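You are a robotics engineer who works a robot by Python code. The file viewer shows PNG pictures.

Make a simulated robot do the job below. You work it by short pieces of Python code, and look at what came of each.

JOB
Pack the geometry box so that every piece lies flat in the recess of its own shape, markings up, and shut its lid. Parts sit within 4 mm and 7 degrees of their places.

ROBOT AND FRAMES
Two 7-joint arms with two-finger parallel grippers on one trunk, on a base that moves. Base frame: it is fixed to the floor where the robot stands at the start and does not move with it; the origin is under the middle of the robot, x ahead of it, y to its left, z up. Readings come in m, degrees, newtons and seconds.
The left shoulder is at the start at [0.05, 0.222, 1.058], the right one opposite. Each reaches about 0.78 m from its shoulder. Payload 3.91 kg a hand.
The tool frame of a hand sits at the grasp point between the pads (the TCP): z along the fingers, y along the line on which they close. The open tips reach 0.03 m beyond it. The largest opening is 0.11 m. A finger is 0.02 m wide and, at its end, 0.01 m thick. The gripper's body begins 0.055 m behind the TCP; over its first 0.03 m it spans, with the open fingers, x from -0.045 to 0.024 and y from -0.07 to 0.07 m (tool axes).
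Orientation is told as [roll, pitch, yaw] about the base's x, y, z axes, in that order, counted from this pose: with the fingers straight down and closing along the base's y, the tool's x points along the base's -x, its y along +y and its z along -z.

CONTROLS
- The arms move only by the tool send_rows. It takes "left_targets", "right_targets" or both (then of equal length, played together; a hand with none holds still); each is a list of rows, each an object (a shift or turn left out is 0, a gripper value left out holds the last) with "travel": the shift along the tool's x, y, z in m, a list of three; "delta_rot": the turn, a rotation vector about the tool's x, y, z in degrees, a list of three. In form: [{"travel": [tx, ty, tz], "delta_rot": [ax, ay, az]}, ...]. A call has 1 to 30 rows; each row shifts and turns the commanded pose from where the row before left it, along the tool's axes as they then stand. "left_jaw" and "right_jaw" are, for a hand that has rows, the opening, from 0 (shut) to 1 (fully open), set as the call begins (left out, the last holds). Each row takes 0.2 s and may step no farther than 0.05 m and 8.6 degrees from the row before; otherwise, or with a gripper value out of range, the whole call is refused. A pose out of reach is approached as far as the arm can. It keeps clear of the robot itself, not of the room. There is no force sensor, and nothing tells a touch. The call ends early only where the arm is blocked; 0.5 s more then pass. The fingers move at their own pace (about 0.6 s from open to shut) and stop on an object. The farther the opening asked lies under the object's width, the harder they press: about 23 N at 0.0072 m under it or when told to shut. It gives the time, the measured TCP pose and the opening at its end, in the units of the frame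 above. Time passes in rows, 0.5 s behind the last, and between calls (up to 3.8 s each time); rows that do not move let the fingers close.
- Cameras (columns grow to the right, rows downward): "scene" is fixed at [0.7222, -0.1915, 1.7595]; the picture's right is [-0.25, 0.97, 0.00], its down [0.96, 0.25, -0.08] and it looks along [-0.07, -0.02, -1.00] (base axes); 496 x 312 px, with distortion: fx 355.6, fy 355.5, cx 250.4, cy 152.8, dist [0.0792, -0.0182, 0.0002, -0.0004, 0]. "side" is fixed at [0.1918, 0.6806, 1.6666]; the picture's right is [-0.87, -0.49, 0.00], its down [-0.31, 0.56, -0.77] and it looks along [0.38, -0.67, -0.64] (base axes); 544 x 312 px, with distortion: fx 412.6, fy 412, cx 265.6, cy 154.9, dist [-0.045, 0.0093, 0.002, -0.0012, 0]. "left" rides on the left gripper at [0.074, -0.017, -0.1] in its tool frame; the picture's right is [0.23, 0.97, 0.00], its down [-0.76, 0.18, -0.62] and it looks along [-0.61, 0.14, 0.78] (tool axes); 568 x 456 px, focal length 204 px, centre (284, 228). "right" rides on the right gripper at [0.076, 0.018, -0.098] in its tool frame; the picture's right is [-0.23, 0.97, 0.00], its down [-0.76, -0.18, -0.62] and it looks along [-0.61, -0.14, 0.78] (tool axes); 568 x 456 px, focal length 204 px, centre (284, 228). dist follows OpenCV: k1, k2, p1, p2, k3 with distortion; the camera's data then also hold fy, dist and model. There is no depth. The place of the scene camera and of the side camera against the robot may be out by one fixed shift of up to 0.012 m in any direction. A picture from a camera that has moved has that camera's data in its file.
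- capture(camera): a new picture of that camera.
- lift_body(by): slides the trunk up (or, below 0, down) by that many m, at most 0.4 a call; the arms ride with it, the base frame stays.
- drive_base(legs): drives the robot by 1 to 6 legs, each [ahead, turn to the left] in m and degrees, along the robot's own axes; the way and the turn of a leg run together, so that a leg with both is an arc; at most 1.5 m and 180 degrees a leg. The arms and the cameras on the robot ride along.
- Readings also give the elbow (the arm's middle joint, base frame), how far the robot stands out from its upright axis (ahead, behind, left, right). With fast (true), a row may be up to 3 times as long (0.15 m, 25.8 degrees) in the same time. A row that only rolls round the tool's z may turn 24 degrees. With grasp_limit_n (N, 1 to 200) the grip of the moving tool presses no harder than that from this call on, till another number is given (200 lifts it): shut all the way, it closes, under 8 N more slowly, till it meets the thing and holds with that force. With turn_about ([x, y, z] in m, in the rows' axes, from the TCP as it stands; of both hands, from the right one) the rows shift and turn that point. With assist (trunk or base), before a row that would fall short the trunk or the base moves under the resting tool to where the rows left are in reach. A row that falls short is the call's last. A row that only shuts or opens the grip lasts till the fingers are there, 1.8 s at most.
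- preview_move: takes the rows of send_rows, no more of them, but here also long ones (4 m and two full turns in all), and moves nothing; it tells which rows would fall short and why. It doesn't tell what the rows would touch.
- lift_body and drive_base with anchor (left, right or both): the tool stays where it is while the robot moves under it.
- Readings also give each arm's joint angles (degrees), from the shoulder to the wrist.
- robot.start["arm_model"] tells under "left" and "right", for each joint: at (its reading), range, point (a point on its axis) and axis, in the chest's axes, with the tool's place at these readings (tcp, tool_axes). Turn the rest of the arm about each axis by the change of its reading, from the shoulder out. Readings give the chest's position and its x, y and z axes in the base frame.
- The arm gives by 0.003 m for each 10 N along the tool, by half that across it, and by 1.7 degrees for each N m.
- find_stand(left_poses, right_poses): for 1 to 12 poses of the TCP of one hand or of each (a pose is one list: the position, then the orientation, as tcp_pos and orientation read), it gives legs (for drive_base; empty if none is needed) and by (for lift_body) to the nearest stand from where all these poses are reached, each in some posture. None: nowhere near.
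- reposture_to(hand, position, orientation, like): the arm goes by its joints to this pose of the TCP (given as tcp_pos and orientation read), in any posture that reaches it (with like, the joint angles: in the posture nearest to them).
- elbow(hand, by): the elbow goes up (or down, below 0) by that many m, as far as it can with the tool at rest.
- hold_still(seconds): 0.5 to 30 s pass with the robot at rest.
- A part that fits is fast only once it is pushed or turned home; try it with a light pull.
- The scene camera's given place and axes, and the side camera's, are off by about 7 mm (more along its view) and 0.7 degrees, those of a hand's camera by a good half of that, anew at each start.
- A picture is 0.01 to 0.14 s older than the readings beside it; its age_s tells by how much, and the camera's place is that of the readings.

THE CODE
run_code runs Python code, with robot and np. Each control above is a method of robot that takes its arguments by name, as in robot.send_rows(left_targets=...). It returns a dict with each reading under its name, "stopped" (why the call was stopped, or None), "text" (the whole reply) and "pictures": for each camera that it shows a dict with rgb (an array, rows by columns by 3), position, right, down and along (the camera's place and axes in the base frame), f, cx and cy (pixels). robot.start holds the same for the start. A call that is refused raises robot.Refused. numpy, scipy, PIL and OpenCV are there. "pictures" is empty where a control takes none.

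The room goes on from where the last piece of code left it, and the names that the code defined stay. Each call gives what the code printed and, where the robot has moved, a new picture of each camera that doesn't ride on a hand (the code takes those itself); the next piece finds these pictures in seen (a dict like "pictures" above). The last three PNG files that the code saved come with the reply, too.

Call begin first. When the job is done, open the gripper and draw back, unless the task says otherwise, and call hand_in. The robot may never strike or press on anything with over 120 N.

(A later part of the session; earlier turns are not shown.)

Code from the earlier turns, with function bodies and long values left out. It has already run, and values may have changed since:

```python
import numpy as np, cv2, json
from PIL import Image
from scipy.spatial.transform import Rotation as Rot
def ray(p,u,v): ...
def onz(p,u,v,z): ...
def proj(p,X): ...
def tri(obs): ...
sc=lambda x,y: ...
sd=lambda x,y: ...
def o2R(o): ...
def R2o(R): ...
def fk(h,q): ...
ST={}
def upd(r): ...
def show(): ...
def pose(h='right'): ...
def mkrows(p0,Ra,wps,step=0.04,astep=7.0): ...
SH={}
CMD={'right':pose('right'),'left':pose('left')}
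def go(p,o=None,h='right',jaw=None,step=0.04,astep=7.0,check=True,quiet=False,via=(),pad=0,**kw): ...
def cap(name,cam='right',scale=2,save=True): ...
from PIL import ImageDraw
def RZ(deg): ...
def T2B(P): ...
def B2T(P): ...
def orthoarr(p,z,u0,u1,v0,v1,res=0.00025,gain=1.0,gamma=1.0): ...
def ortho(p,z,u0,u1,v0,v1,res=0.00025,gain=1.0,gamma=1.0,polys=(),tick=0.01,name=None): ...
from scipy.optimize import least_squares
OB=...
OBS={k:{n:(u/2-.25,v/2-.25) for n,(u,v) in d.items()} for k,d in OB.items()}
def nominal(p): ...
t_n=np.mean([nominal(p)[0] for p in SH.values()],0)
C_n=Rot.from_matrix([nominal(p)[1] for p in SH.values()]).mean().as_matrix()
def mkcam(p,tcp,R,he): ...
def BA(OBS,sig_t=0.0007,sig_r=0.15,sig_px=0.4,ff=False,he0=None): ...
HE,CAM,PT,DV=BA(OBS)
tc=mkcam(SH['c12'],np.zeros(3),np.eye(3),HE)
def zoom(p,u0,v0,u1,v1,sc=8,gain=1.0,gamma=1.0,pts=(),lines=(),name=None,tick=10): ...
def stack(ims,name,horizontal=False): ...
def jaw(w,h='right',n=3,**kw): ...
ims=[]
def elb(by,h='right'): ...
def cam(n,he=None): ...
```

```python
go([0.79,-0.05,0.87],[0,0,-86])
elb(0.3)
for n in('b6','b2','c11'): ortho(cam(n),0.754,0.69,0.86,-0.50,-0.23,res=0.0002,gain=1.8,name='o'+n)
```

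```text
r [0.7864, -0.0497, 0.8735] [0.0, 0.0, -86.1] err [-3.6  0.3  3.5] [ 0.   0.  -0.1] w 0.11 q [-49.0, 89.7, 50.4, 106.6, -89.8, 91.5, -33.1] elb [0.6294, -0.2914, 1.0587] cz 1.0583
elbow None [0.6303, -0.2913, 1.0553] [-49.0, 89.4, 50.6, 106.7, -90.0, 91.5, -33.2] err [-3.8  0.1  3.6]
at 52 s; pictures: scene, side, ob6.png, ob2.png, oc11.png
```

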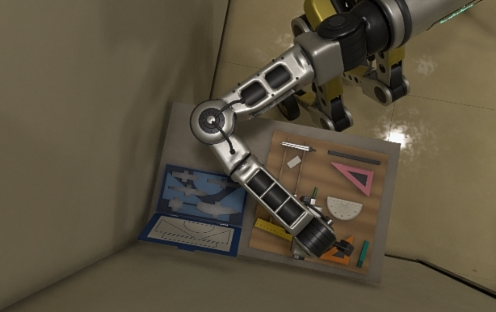

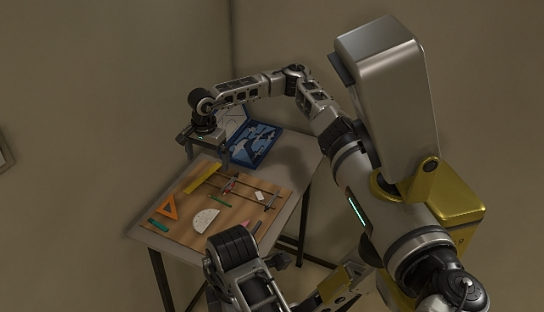

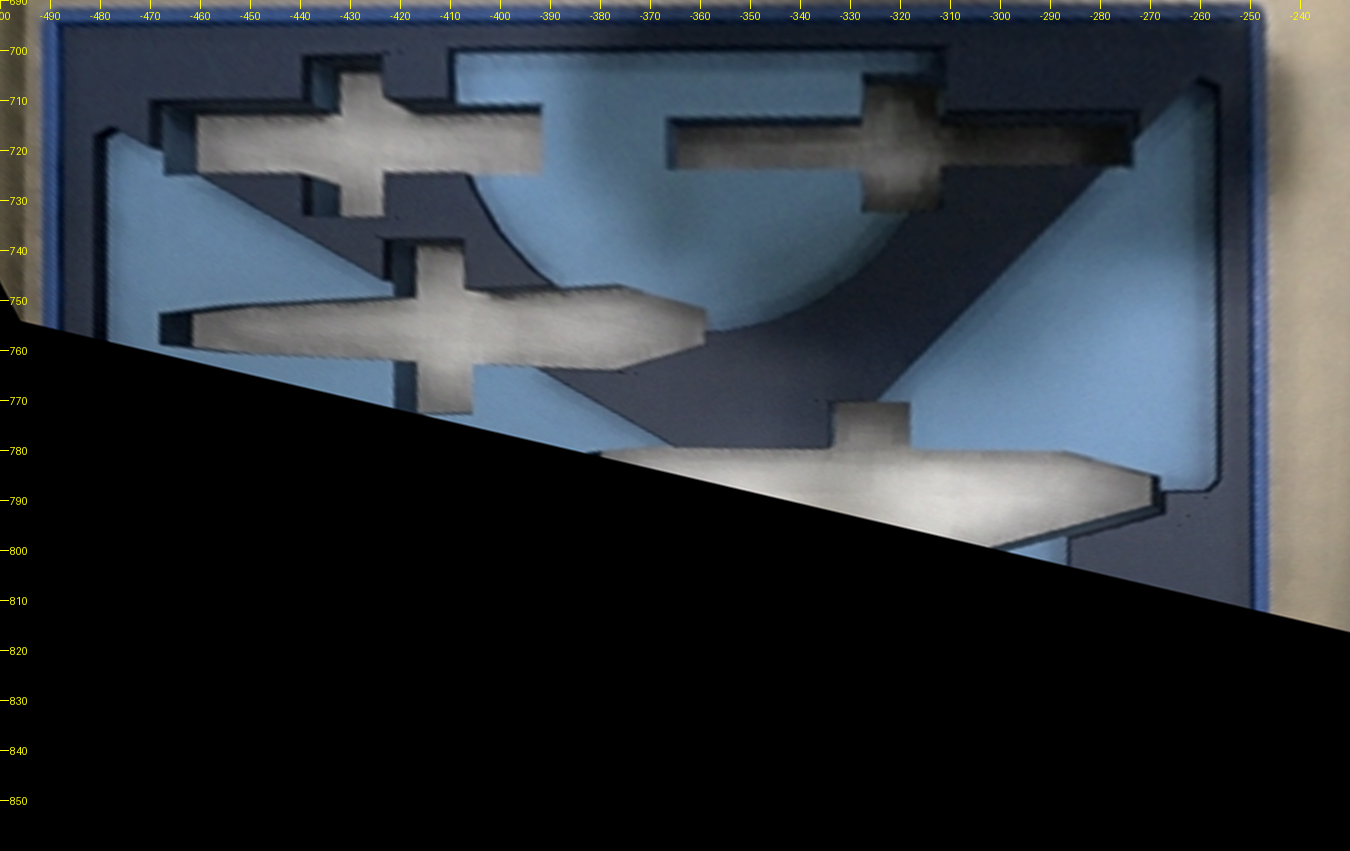

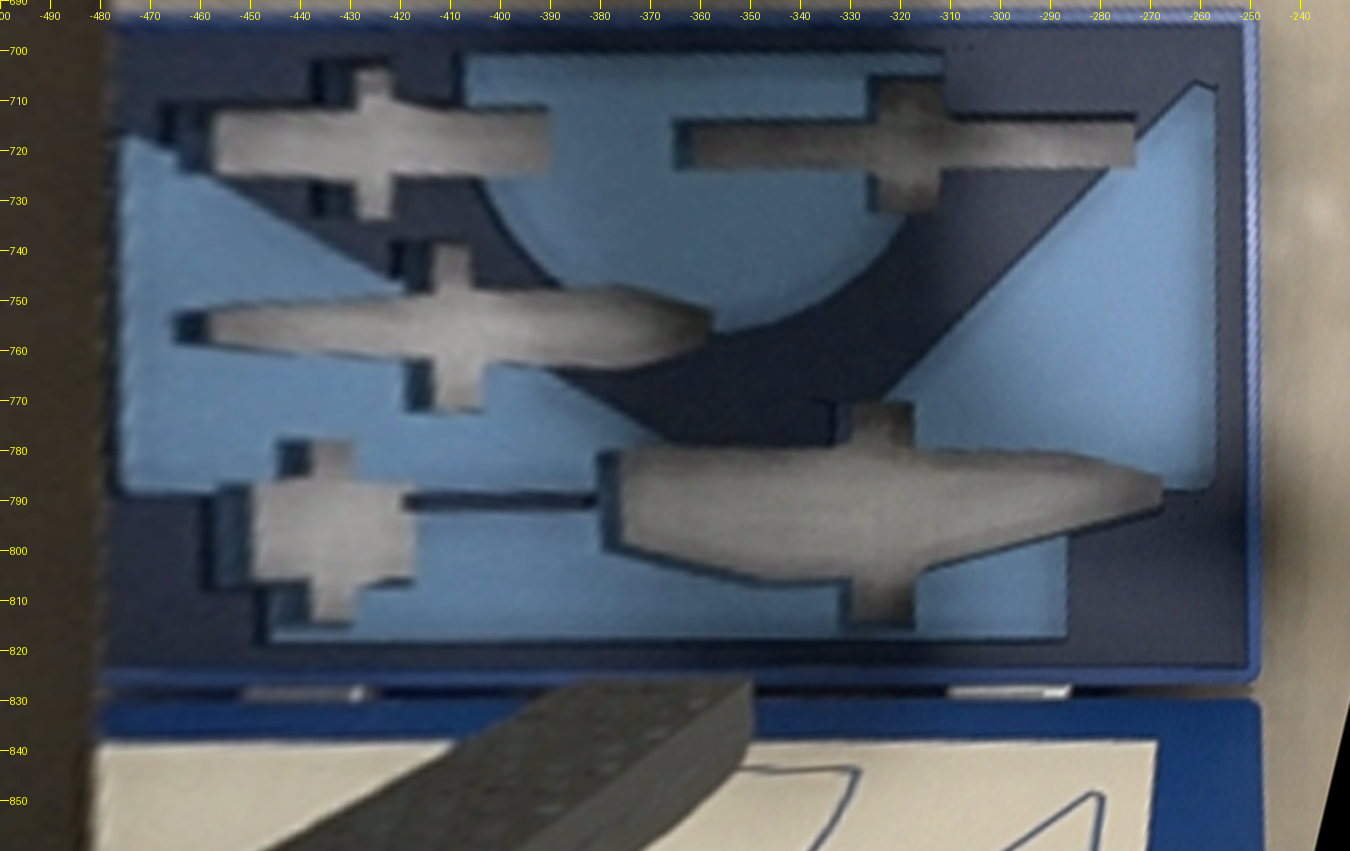

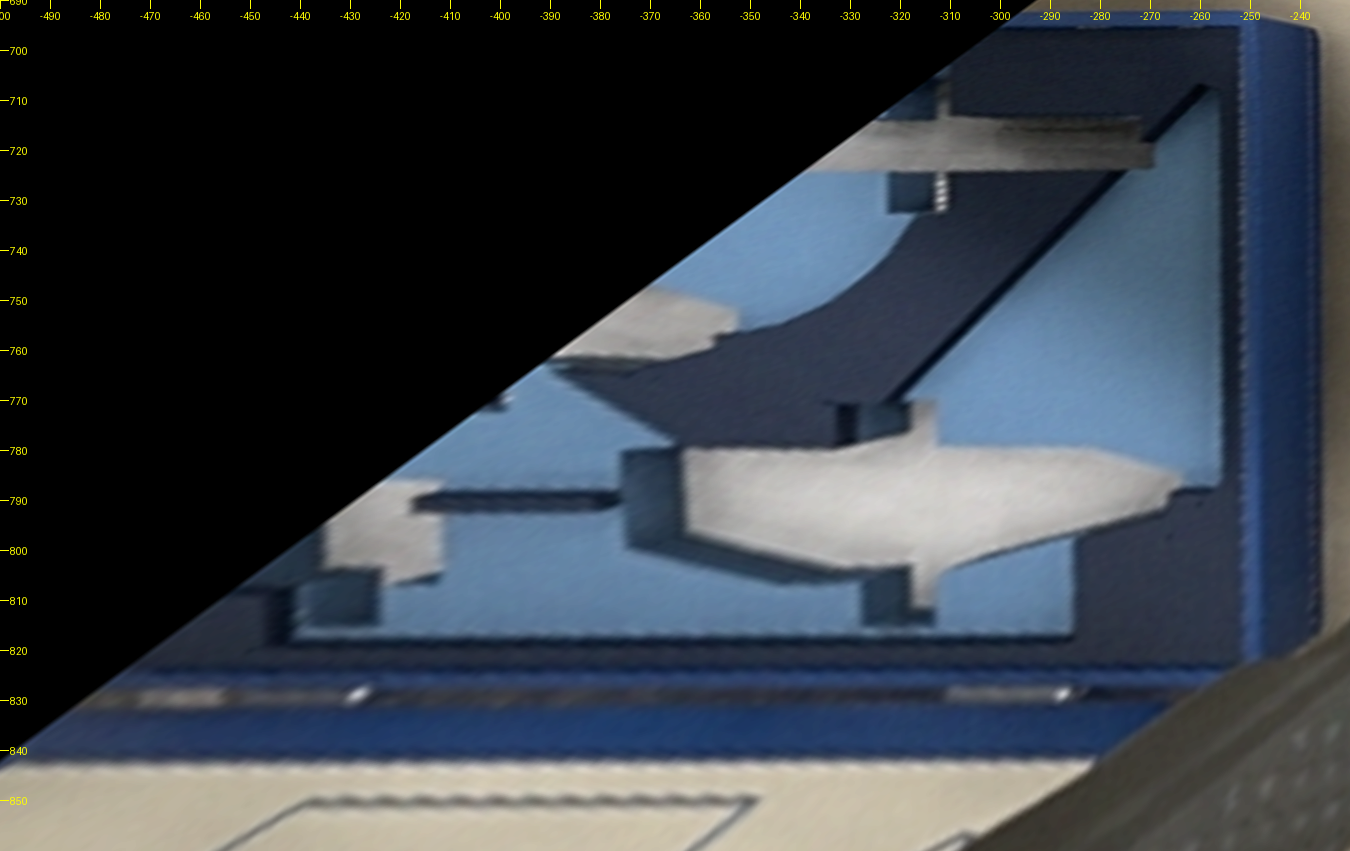

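```python
def o2px(n,x,y,z=0.754,u0=0.69,v0=-0.5,res=0.0002):
    return tuple(proj(cam(n),T2B([u0+(y+.5)*res,v0+(x+.5)*res,z]))[0])
BP={
'sA':dict(b3=(552,178),b4=(543,173),b5=(541,174),b6=(542,174),b2=(550,176)),
'sB':dict(b3=(676,175),b4=(666,170),b5=(664,171),b6=(667,170),b2=(674,170)),
'sC':dict(b3=(869,217),b4=(857,211),b5=(856,211),b6=(862,212),b2=(869,213),c11=(887,213)),
'sD1':dict(b3=(407,417),b4=(398,410),b5=(394,412),b2=(404,411)),
'sD2':dict(b3=(484,417),b4=(474,410),b5=(471,412),b6=(472,414),b2=(482,412)),
'sE1':dict(b3=(279,446),b4=(270,438),b5=(266,440),b2=(277,440)),
'sE2':dict(b3=(358,445),b4=(346,438),b5=(343,440),b2=(353,439)),
'sF':dict(b3=(916,406),b5=(904,401),b6=(909,402),b2=(914,402),c11=(937,399)),
'sG1':dict(b3=(841,634),b4=(830,629),b5=(828,628),b2=(838,629),c11=(861,626)),
'sG2':dict(b3=(917,634),b5=(905,629),b2=(915,629),c11=(936,626)),
'sH1':dict(b3=(600,458),b4=(587,450),b5=(585,450),b2=(598,452),c11=(621,450)),
'sH2':dict(b3=(602,555),b4=(594,549),b5=(590,550),b2=(602,550),c11=(626,548)),
'tI':dict(b3=(395,222),b4=(390,215),b5=(391,215),b6=(383,216),b2=(393,220)),
'tJ':dict(b3=(949,53),b4=(944,47),b5=(948,46),b6=(946,45),b2=(944,49)),
'tK':dict(b3=(462,55),b4=(455,48),b5=(454,48),b6=(448,47)),
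'tR':dict(b3=(1072,646),b5=(1070,639),b2=(1068,640),c11=(1073,640)),
'tS':dict(b3=(1166,516),b5=(1165,511),b6=(1165,513),c11=(1167,514)),
'tN':dict(b3=(833,406),b4=(830,401),b5=(833,401),b6=(829,402),c11=(836,403)),
'dH1':dict(b3=(620,459),b4=(595,451),b2=(622,452),c11=(683,449)),
'dH2':dict(b3=(621,548),b4=(597,541),b2=(623,543),c11=(686,531)),
'dL':dict(b3=(217,121),b4=(195,114),b5=(179,117),b6=(197,116),b2=(213,112)),
'dP':dict(b3=(693,131),b4=(667,123),b6=(677,124),b2=(693,122)),
}
for k,d in BP.items(): OBS[k]={n:o2px(n,*xy) for n,xy in d.items()}
HE,CAM,PT,DV=BA(OBS,he0=HE)
for k,v in PT.items(): print(k,(B2T(v)*1000).round(1))
for k,v in DV.items(): print(k,(v[:3]*1000).round(1),np.degrees(v[3:]).round(2))
tc=mkcam(SH['c12'],np.zeros(3),np.eye(3),HE)
print(proj(tc,[[.01,.055,.03],[-.01,.055,.03],[.01,-.055,.03],[-.01,-.055,.03]]))
```

```text
rms px 0.24251596718694787 he t [-10.29  -4.08   1.33] [0.5  0.38 1.82] r [-0.52  0.05 -0.27] [0.08 0.12 0.09] f 4.9105696889492636e-08
rA [825.6 -52.2 746.1]
rB [848.8 -56.7 746.5]
rC [ 793.4 -208.3  756.5]
rD [ 816.8 -213.5  756.4]
ptip [771.2 -74.3 748.6]
chead [ 727.5 -179.   758.5]
o90 [856.   38.6 753.5]
on [822.7  40.3 753.4]
or [854.5   6.  754.7]
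k30 [619.8  11.7 754.1]
k90 [622.   69.5 752.6]
k60 [654.5  67.7 753.6]
p60 [739.4  -1.3 754.8]
p90 [745.1  17.1 754.8]
sA [ 724.6 -391.7  751.3]
sB [ 723.7 -366.7  750.8]
sC [ 732.1 -327.5  750.5]
sD1 [ 772.9 -421.6  750.7]
sD2 [ 773.  -405.9  750.8]
sE1 [ 778.7 -447.7  750.6]
sE2 [ 778.7 -432.1  750.4]
sF [ 770.6 -317.7  750.6]
sG1 [ 817.  -333.   750.7]
sG2 [ 817.  -317.5  750.9]
sH1 [ 780.9 -382.6  750.3]
sH2 [ 801.1 -381.5  750.6]
tI [ 733.6 -421.7  754.3]
tJ [ 699.7 -310.7  754.4]
tK [ 699.8 -409.2  753.3]
tR [ 818.2 -285.9  754.2]
tS [ 792.5 -267.   754.3]
tN [ 770.5 -333.5  754.4]
dH1 [ 782.5 -382.6  741.3]
dH2 [ 801.3 -382.   742. ]
dL [ 710.3 -468.7  741.5]
dP [ 712.  -367.2  741.2]
b1 [ 0.5 -0.5  0.1] [-0.02 -0.06 -0.  ]
b2 [-0.   0.3  0.5] [ 0.02 -0.02  0.04]
b3 [-0.6 -0.6  0.2] [-0.04  0.07  0.05]
b4 [0.5 0.3 0.3] [-0.01  0.01  0.08]
b5 [-0.  -0.5 -0.7] [-0.15 -0.05  0.09]
b6 [-0.   0.1 -1.1] [ 0.28 -0.01 -0.06]
c11 [-0.6  0.2 -0.5] [-0.    0.01 -0.05]
c12 [0.8 0.1 0.3] [-0.08 -0.05  0.01]
c4 [-0.1  0.1 -0.1] [-0.16  0.04 -0.12]
c5 [-0.1  0.1 -0. ] [-0.02  0.05 -0.11]
c6 [-0.   0.7 -0.1] [0.08 0.02 0.03]
c9 [ 0.2 -0.1  0.8] [0.13 0.02 0.03]
s1 [ 0.8 -0.3 -0.2] [-0.02 -0.08  0.03]
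s2 [-0.4 -0.1  0.3] [-0.08  0.03 -0.02]
s3 [-0.8  0.1 -0.2] [ 0.02  0.07 -0.01]
[[366.95492901 158.03872747]
 [366.26488035 186.4695661 ]
 [204.01090838 193.67513481]
 [216.22344079 216.62792212]]
at 52 s; pictures: none, as the robot has not moved
```

```python
ortho(cam('c11'),0.756,0.69,0.87,-0.23,-0.03,res=0.00016,gain=1.5,name='a')
ortho(cam('c13'),0.756,0.55,0.69,-0.22,-0.03,res=0.00016,gain=1.5,name='b')
ortho(cam('c2'),0.754,0.68,0.89,-0.06,0.14,res=0.00018,gain=1.5,name='c')
```

```text
at 52 s; pictures: a.png, b.png, c.png
```

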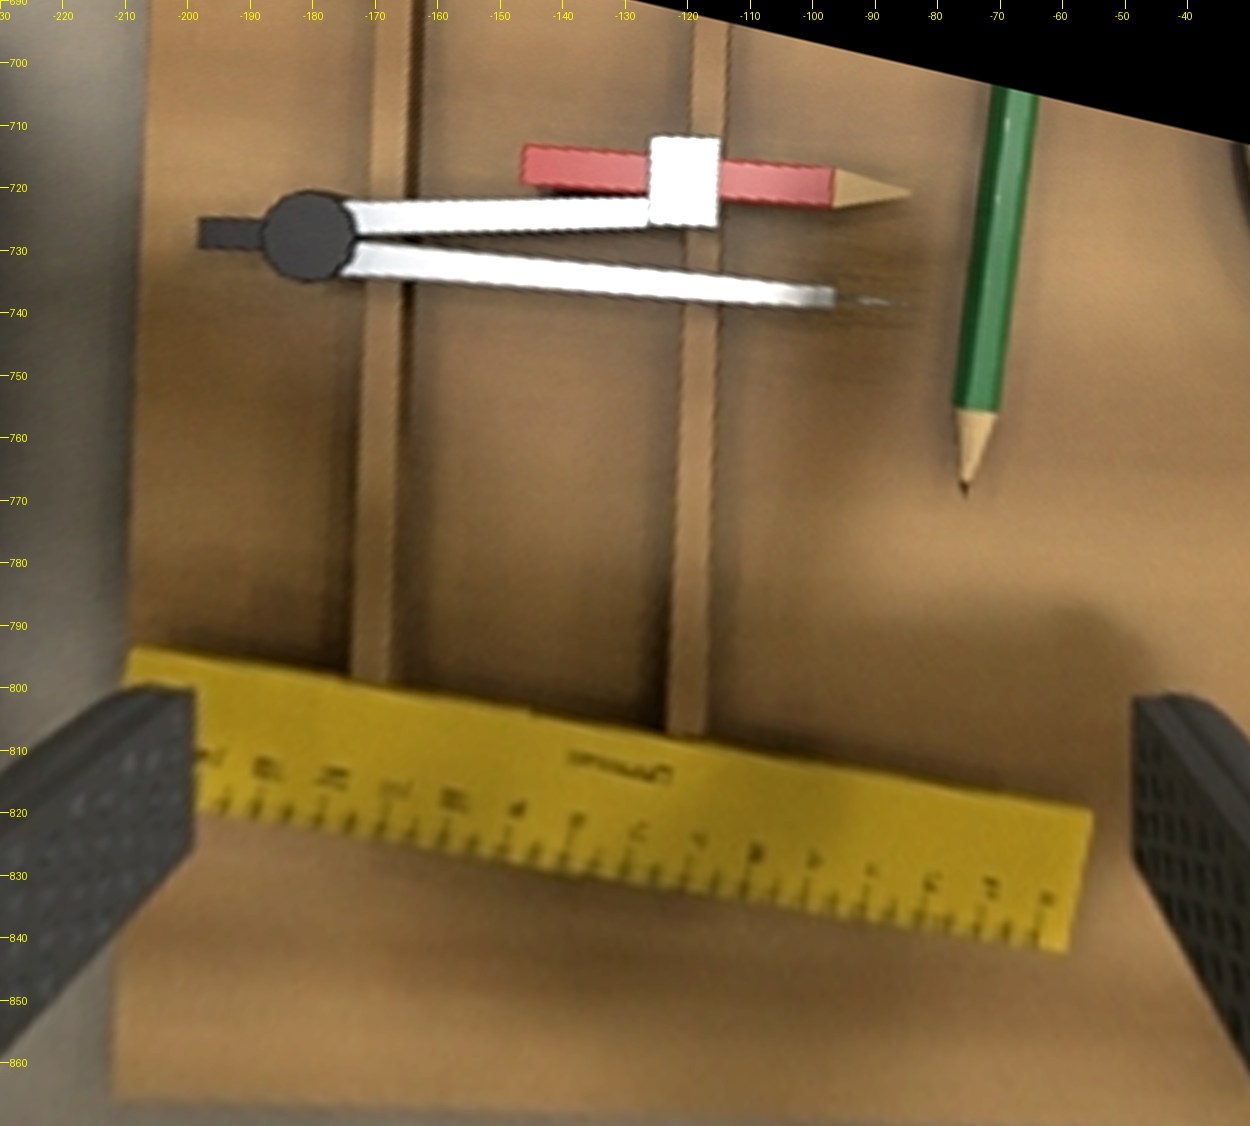

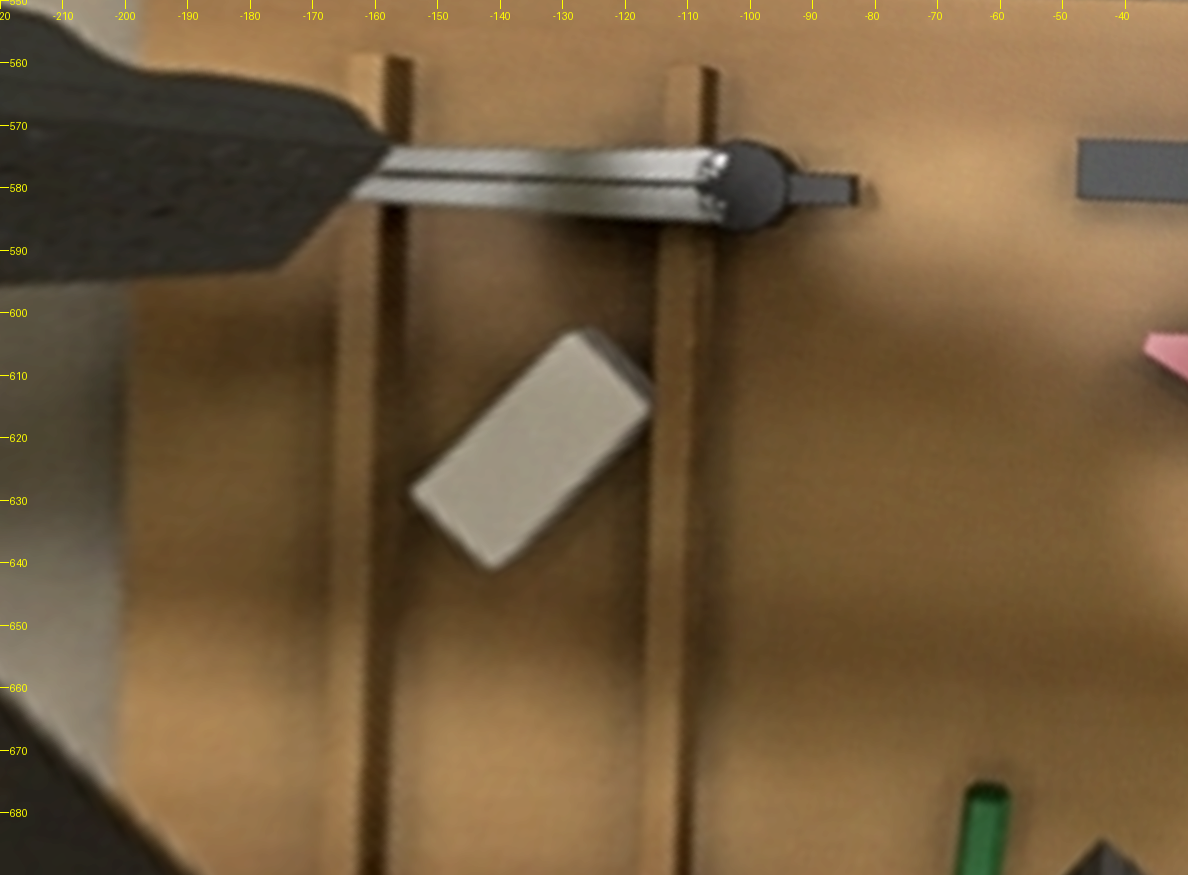

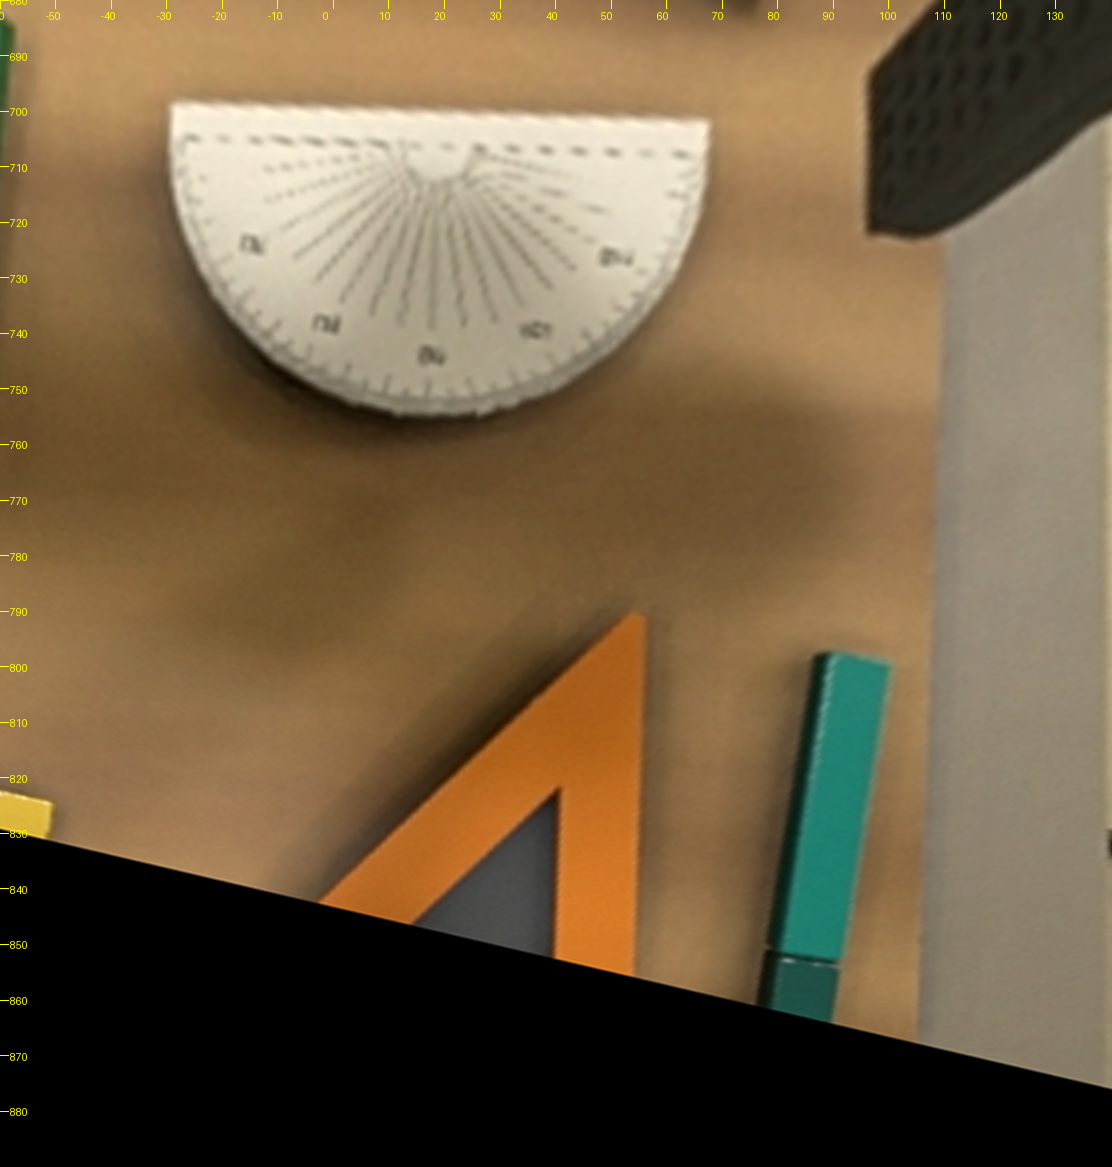

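```python
def sym(a,b):
    o,d1=ray(tc,a[0]/2-.25,a[1]/2-.25);o,d2=ray(tc,b[0]/2-.25,b[1]/2-.25)
    M=np.array([1,-1,1.])
    A=np.stack([d1,-d2*M],1);s=np.linalg.lstsq(A,o*M-o,rcond=None)[0]
    return ((o+d1*s[0])*1000).round(1),((o+d2*s[1])*1000).round(1)
print('block wide',sym((130,695),(1098,575)))
print('block low',sym((226,569),(950,454)))
print('screws',sym((234,609),(922,509)),sym((364,591),(738,536)))
print('silver',sym((140,706),(1085,592)))
# lid points
def t2(*obs): 
    X,r=tri([(cam(n),u/2-.25,v/2-.25) for n,u,v in obs]);return (B2T(X)*1000).round(1),r
print('lid protractor r',t2(('b4',806,243),('c11',91,538),('s3',152,478)))
print('lid protractor l',t2(('b2',774,267),('c11',215,514),('s3',262,454)))
print('lid tri45 top',t2(('b2',795,152),('s3',325,448),('s2',115,468)))
print('lid tri45 tip',t2(('b2',924,355),('s3',192,574),('c11',123,671)))
print('lid ruler r',t2(('b4',1035,409),('s3',49,609)))
print('lid card corner',t2(('b2',769,124),('s3',341,428),('s2',137,449)))
print('tab',t2(('b2',1063,533),('s3',75,699)))
zoom(SH['s3'],0,180,220,360,sc=6,gain=1.6,name='a')
zoom(SH['b2'],340,0,568,290,sc=4,gain=1.6,name='b')
```

```text
block wide (array([ 21.3, -56.3, -73.1]), array([ 21.3,  56.3, -73. ]))
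block low (array([ 21.4, -56.5, -53. ]), array([ 20.9,  56.5, -53.5]))
screws (array([ 22.9, -46.4, -62.9]), array([ 22.7,  46.5, -63.2])) (array([ 22.6, -25.6, -62.8]), array([ 22.5,  25.6, -63. ]))
silver (array([ 20.2, -54.9, -74.1]), array([ 20.2,  54.9, -74. ]))
lid protractor r (array([ 835.8, -400.5,  775.5]), [0.0004, 0.0003, 0.0004])
lid protractor l (array([ 835.8, -320.7,  775. ]), [0.0001, 0.0004, 0.0003])
lid tri45 top (array([ 838.2, -277.2,  779.3]), [0.0008, 0.0006, 0.0009])
lid tri45 tip (array([ 863.1, -341.8,  840.5]), [0.0003, 0.0008, 0.0006])
lid ruler r (array([ 865.9, -434.7,  845.5]), [0.0007, 0.0007])
lid card corner (array([ 832.7, -267.1,  768.7]), [0.0001, 0.0003, 0.0002])
tab (array([ 885.1, -388.2,  889.5]), [0.0006, 0.0006])
at 52 s; pictures: a.png, b.png
```

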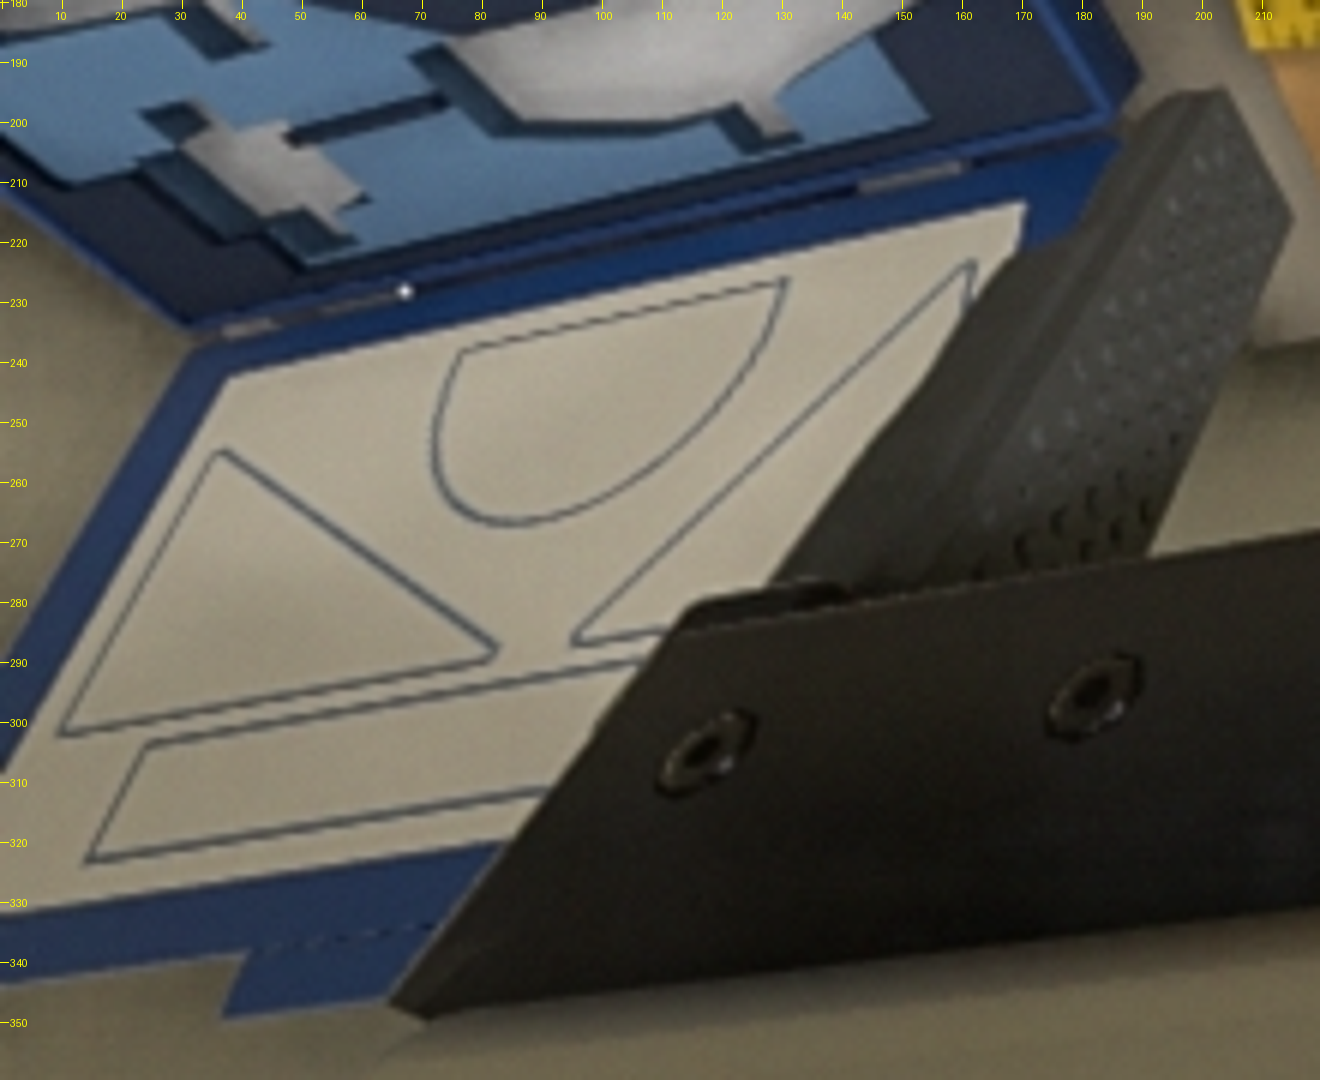

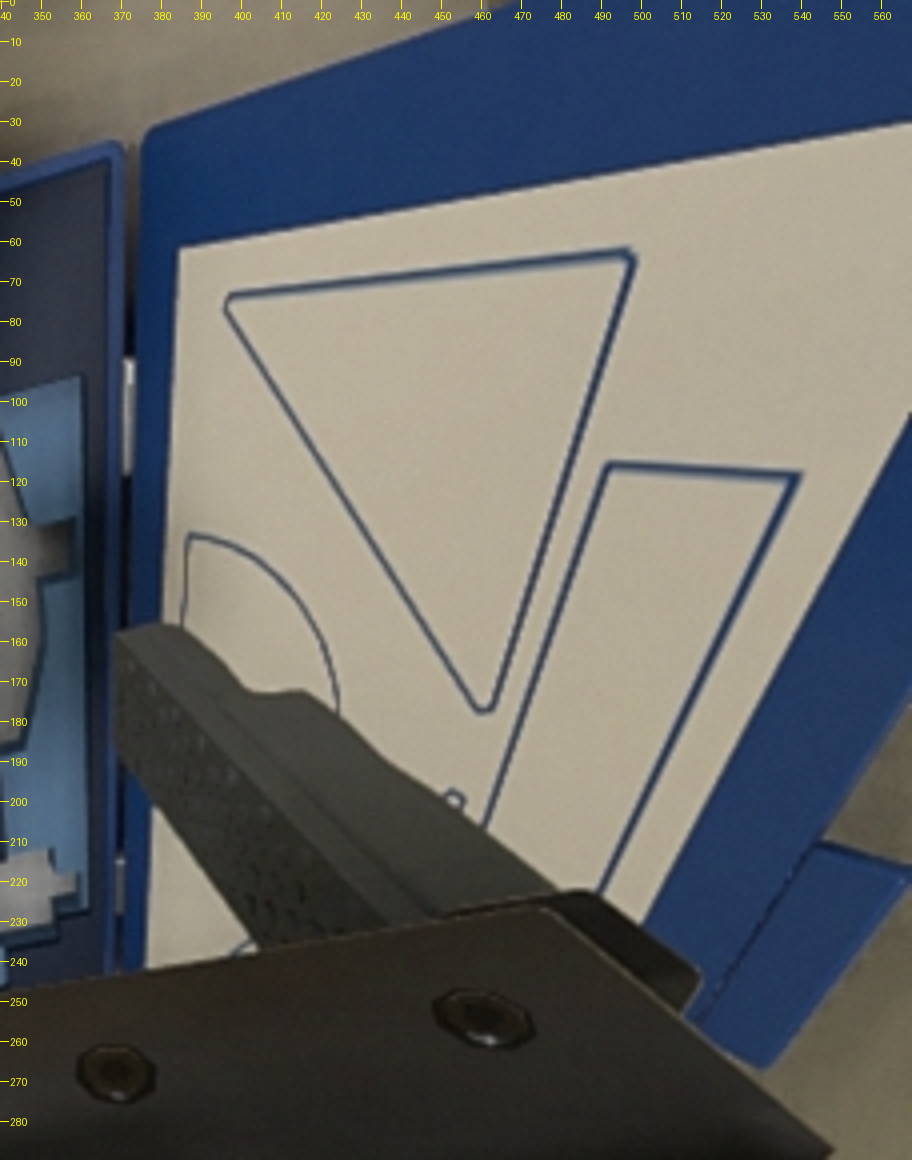

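```python
print('wall', [(B2T(onz(cam(n),u/2,v/2,0))*1000).round() for n,u,v in[('b2',10,430),('b2',210,377),('b4',10,386),('b4',105,362)]])
print('table edge',[(B2T(onz(cam(n),u/2,v/2,.7385))*1000).round() for n,u,v in[('b6',965,400),('b6',1100,95),('b5',830,335),('b5',880,10)]])
print('far wall',[(B2T(onz(cam(n),u/2,v/2,0))*1000).round() for n,u,v in[('c5',20,329),('c5',250,327),('c4',100,168),('c4',255,148)]])
ZT,ZS,ZD=754.2,750.6,741.5
REC={
'lead':[(711.2,-468.7),(711.2,-391.7),(724.6,-391.7),(724.6,-468.7)],
'pencil':[(713.4,-366.9),(713.4,-272.5),(723.7,-272.5),(723.7,-366.9)],
'eraser':[(787.2,-460),(787.2,-419.6),(808.2,-419.6),(808.2,-460)],
'divider':[(752.8,-468.5),(751.3,-455.5),(747.2,-376.5),(752,-358.6),(758.8,-358.6),(764.2,-375.5),(760.6,-455.5),(759.5,-468.5)],
'compass':[(780.8,-382.7),(779.8,-368),(780.2,-287.5),(785.5,-267),(792.5,-267),(807.8,-340),(808.3,-351),(801,-381.6)],
'ruler':[(792.2,-448),(792.2,-285.9),(818.2,-285.9),(818.2,-448)],
'orange':[(706,-260),(707.5,-256),(785.5,-256),(788,-258.5),(788,-336.5),(784,-338)],
'pink':[(717.5,-479.5),(715.7,-476),(784.5,-356),(788.3,-357),(788.3,-476.5),(785.5,-479.5)],
'prot':[(699.7,-409.3),(699.7,-310.7)]+[(706.5+49.3*np.sin(a),-360+49.3*np.cos(a)) for a in np.radians(np.arange(0,181,10))],
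}
def mm(P): return np.array(P,float)/1000
deep=['lead','pencil','eraser','divider','compass'];flat=['ruler','orange','pink','prot']
def overlay(c,z,box,items,res=0.00015,gain=1.8,gamma=1.0,name=None):
    # items: (poly mm, z mm, colour); polygons are re-projected onto the plane z as this camera sees them
    o=B2T(c['position']);polys=[]
    for P,zz,col in items:
        P=mm(P);k=(o[2]-z/1000)/(o[2]-zz/1000);polys.append((o[:2]+(P-o[:2])*k,col))
    return ortho(c,z/1000,*mm(box),res=res,gain=gain,gamma=gamma,polys=polys,name=name)
for n,nm in(('b3','a'),('b4','b'),('b5','c')):
    overlay(cam(n),ZS,(688,830,-495,-245),[(REC[k],ZS,'red') for k in deep]+[(REC[k],ZT,'lime') for k in flat],res=0.00016,name=nm)
```

```text
wall [array([-932., -524.,    0.]), array([-261., -518.,    0.]), array([-712., -518.,    0.]), array([-425., -520.,   -0.])]
table edge [array([ 596., -508.,  738.]), array([ 728., -511.,  738.]), array([ 658., -510.,  738.]), array([ 774., -509.,  738.])]
far wall [array([1073., 1359.,    0.]), array([947., 774.,   0.]), array([1058., 1694.,    0.]), array([ 972., 1051.,    0.])]
at 52 s; pictures: a.png, b.png, c.png
```

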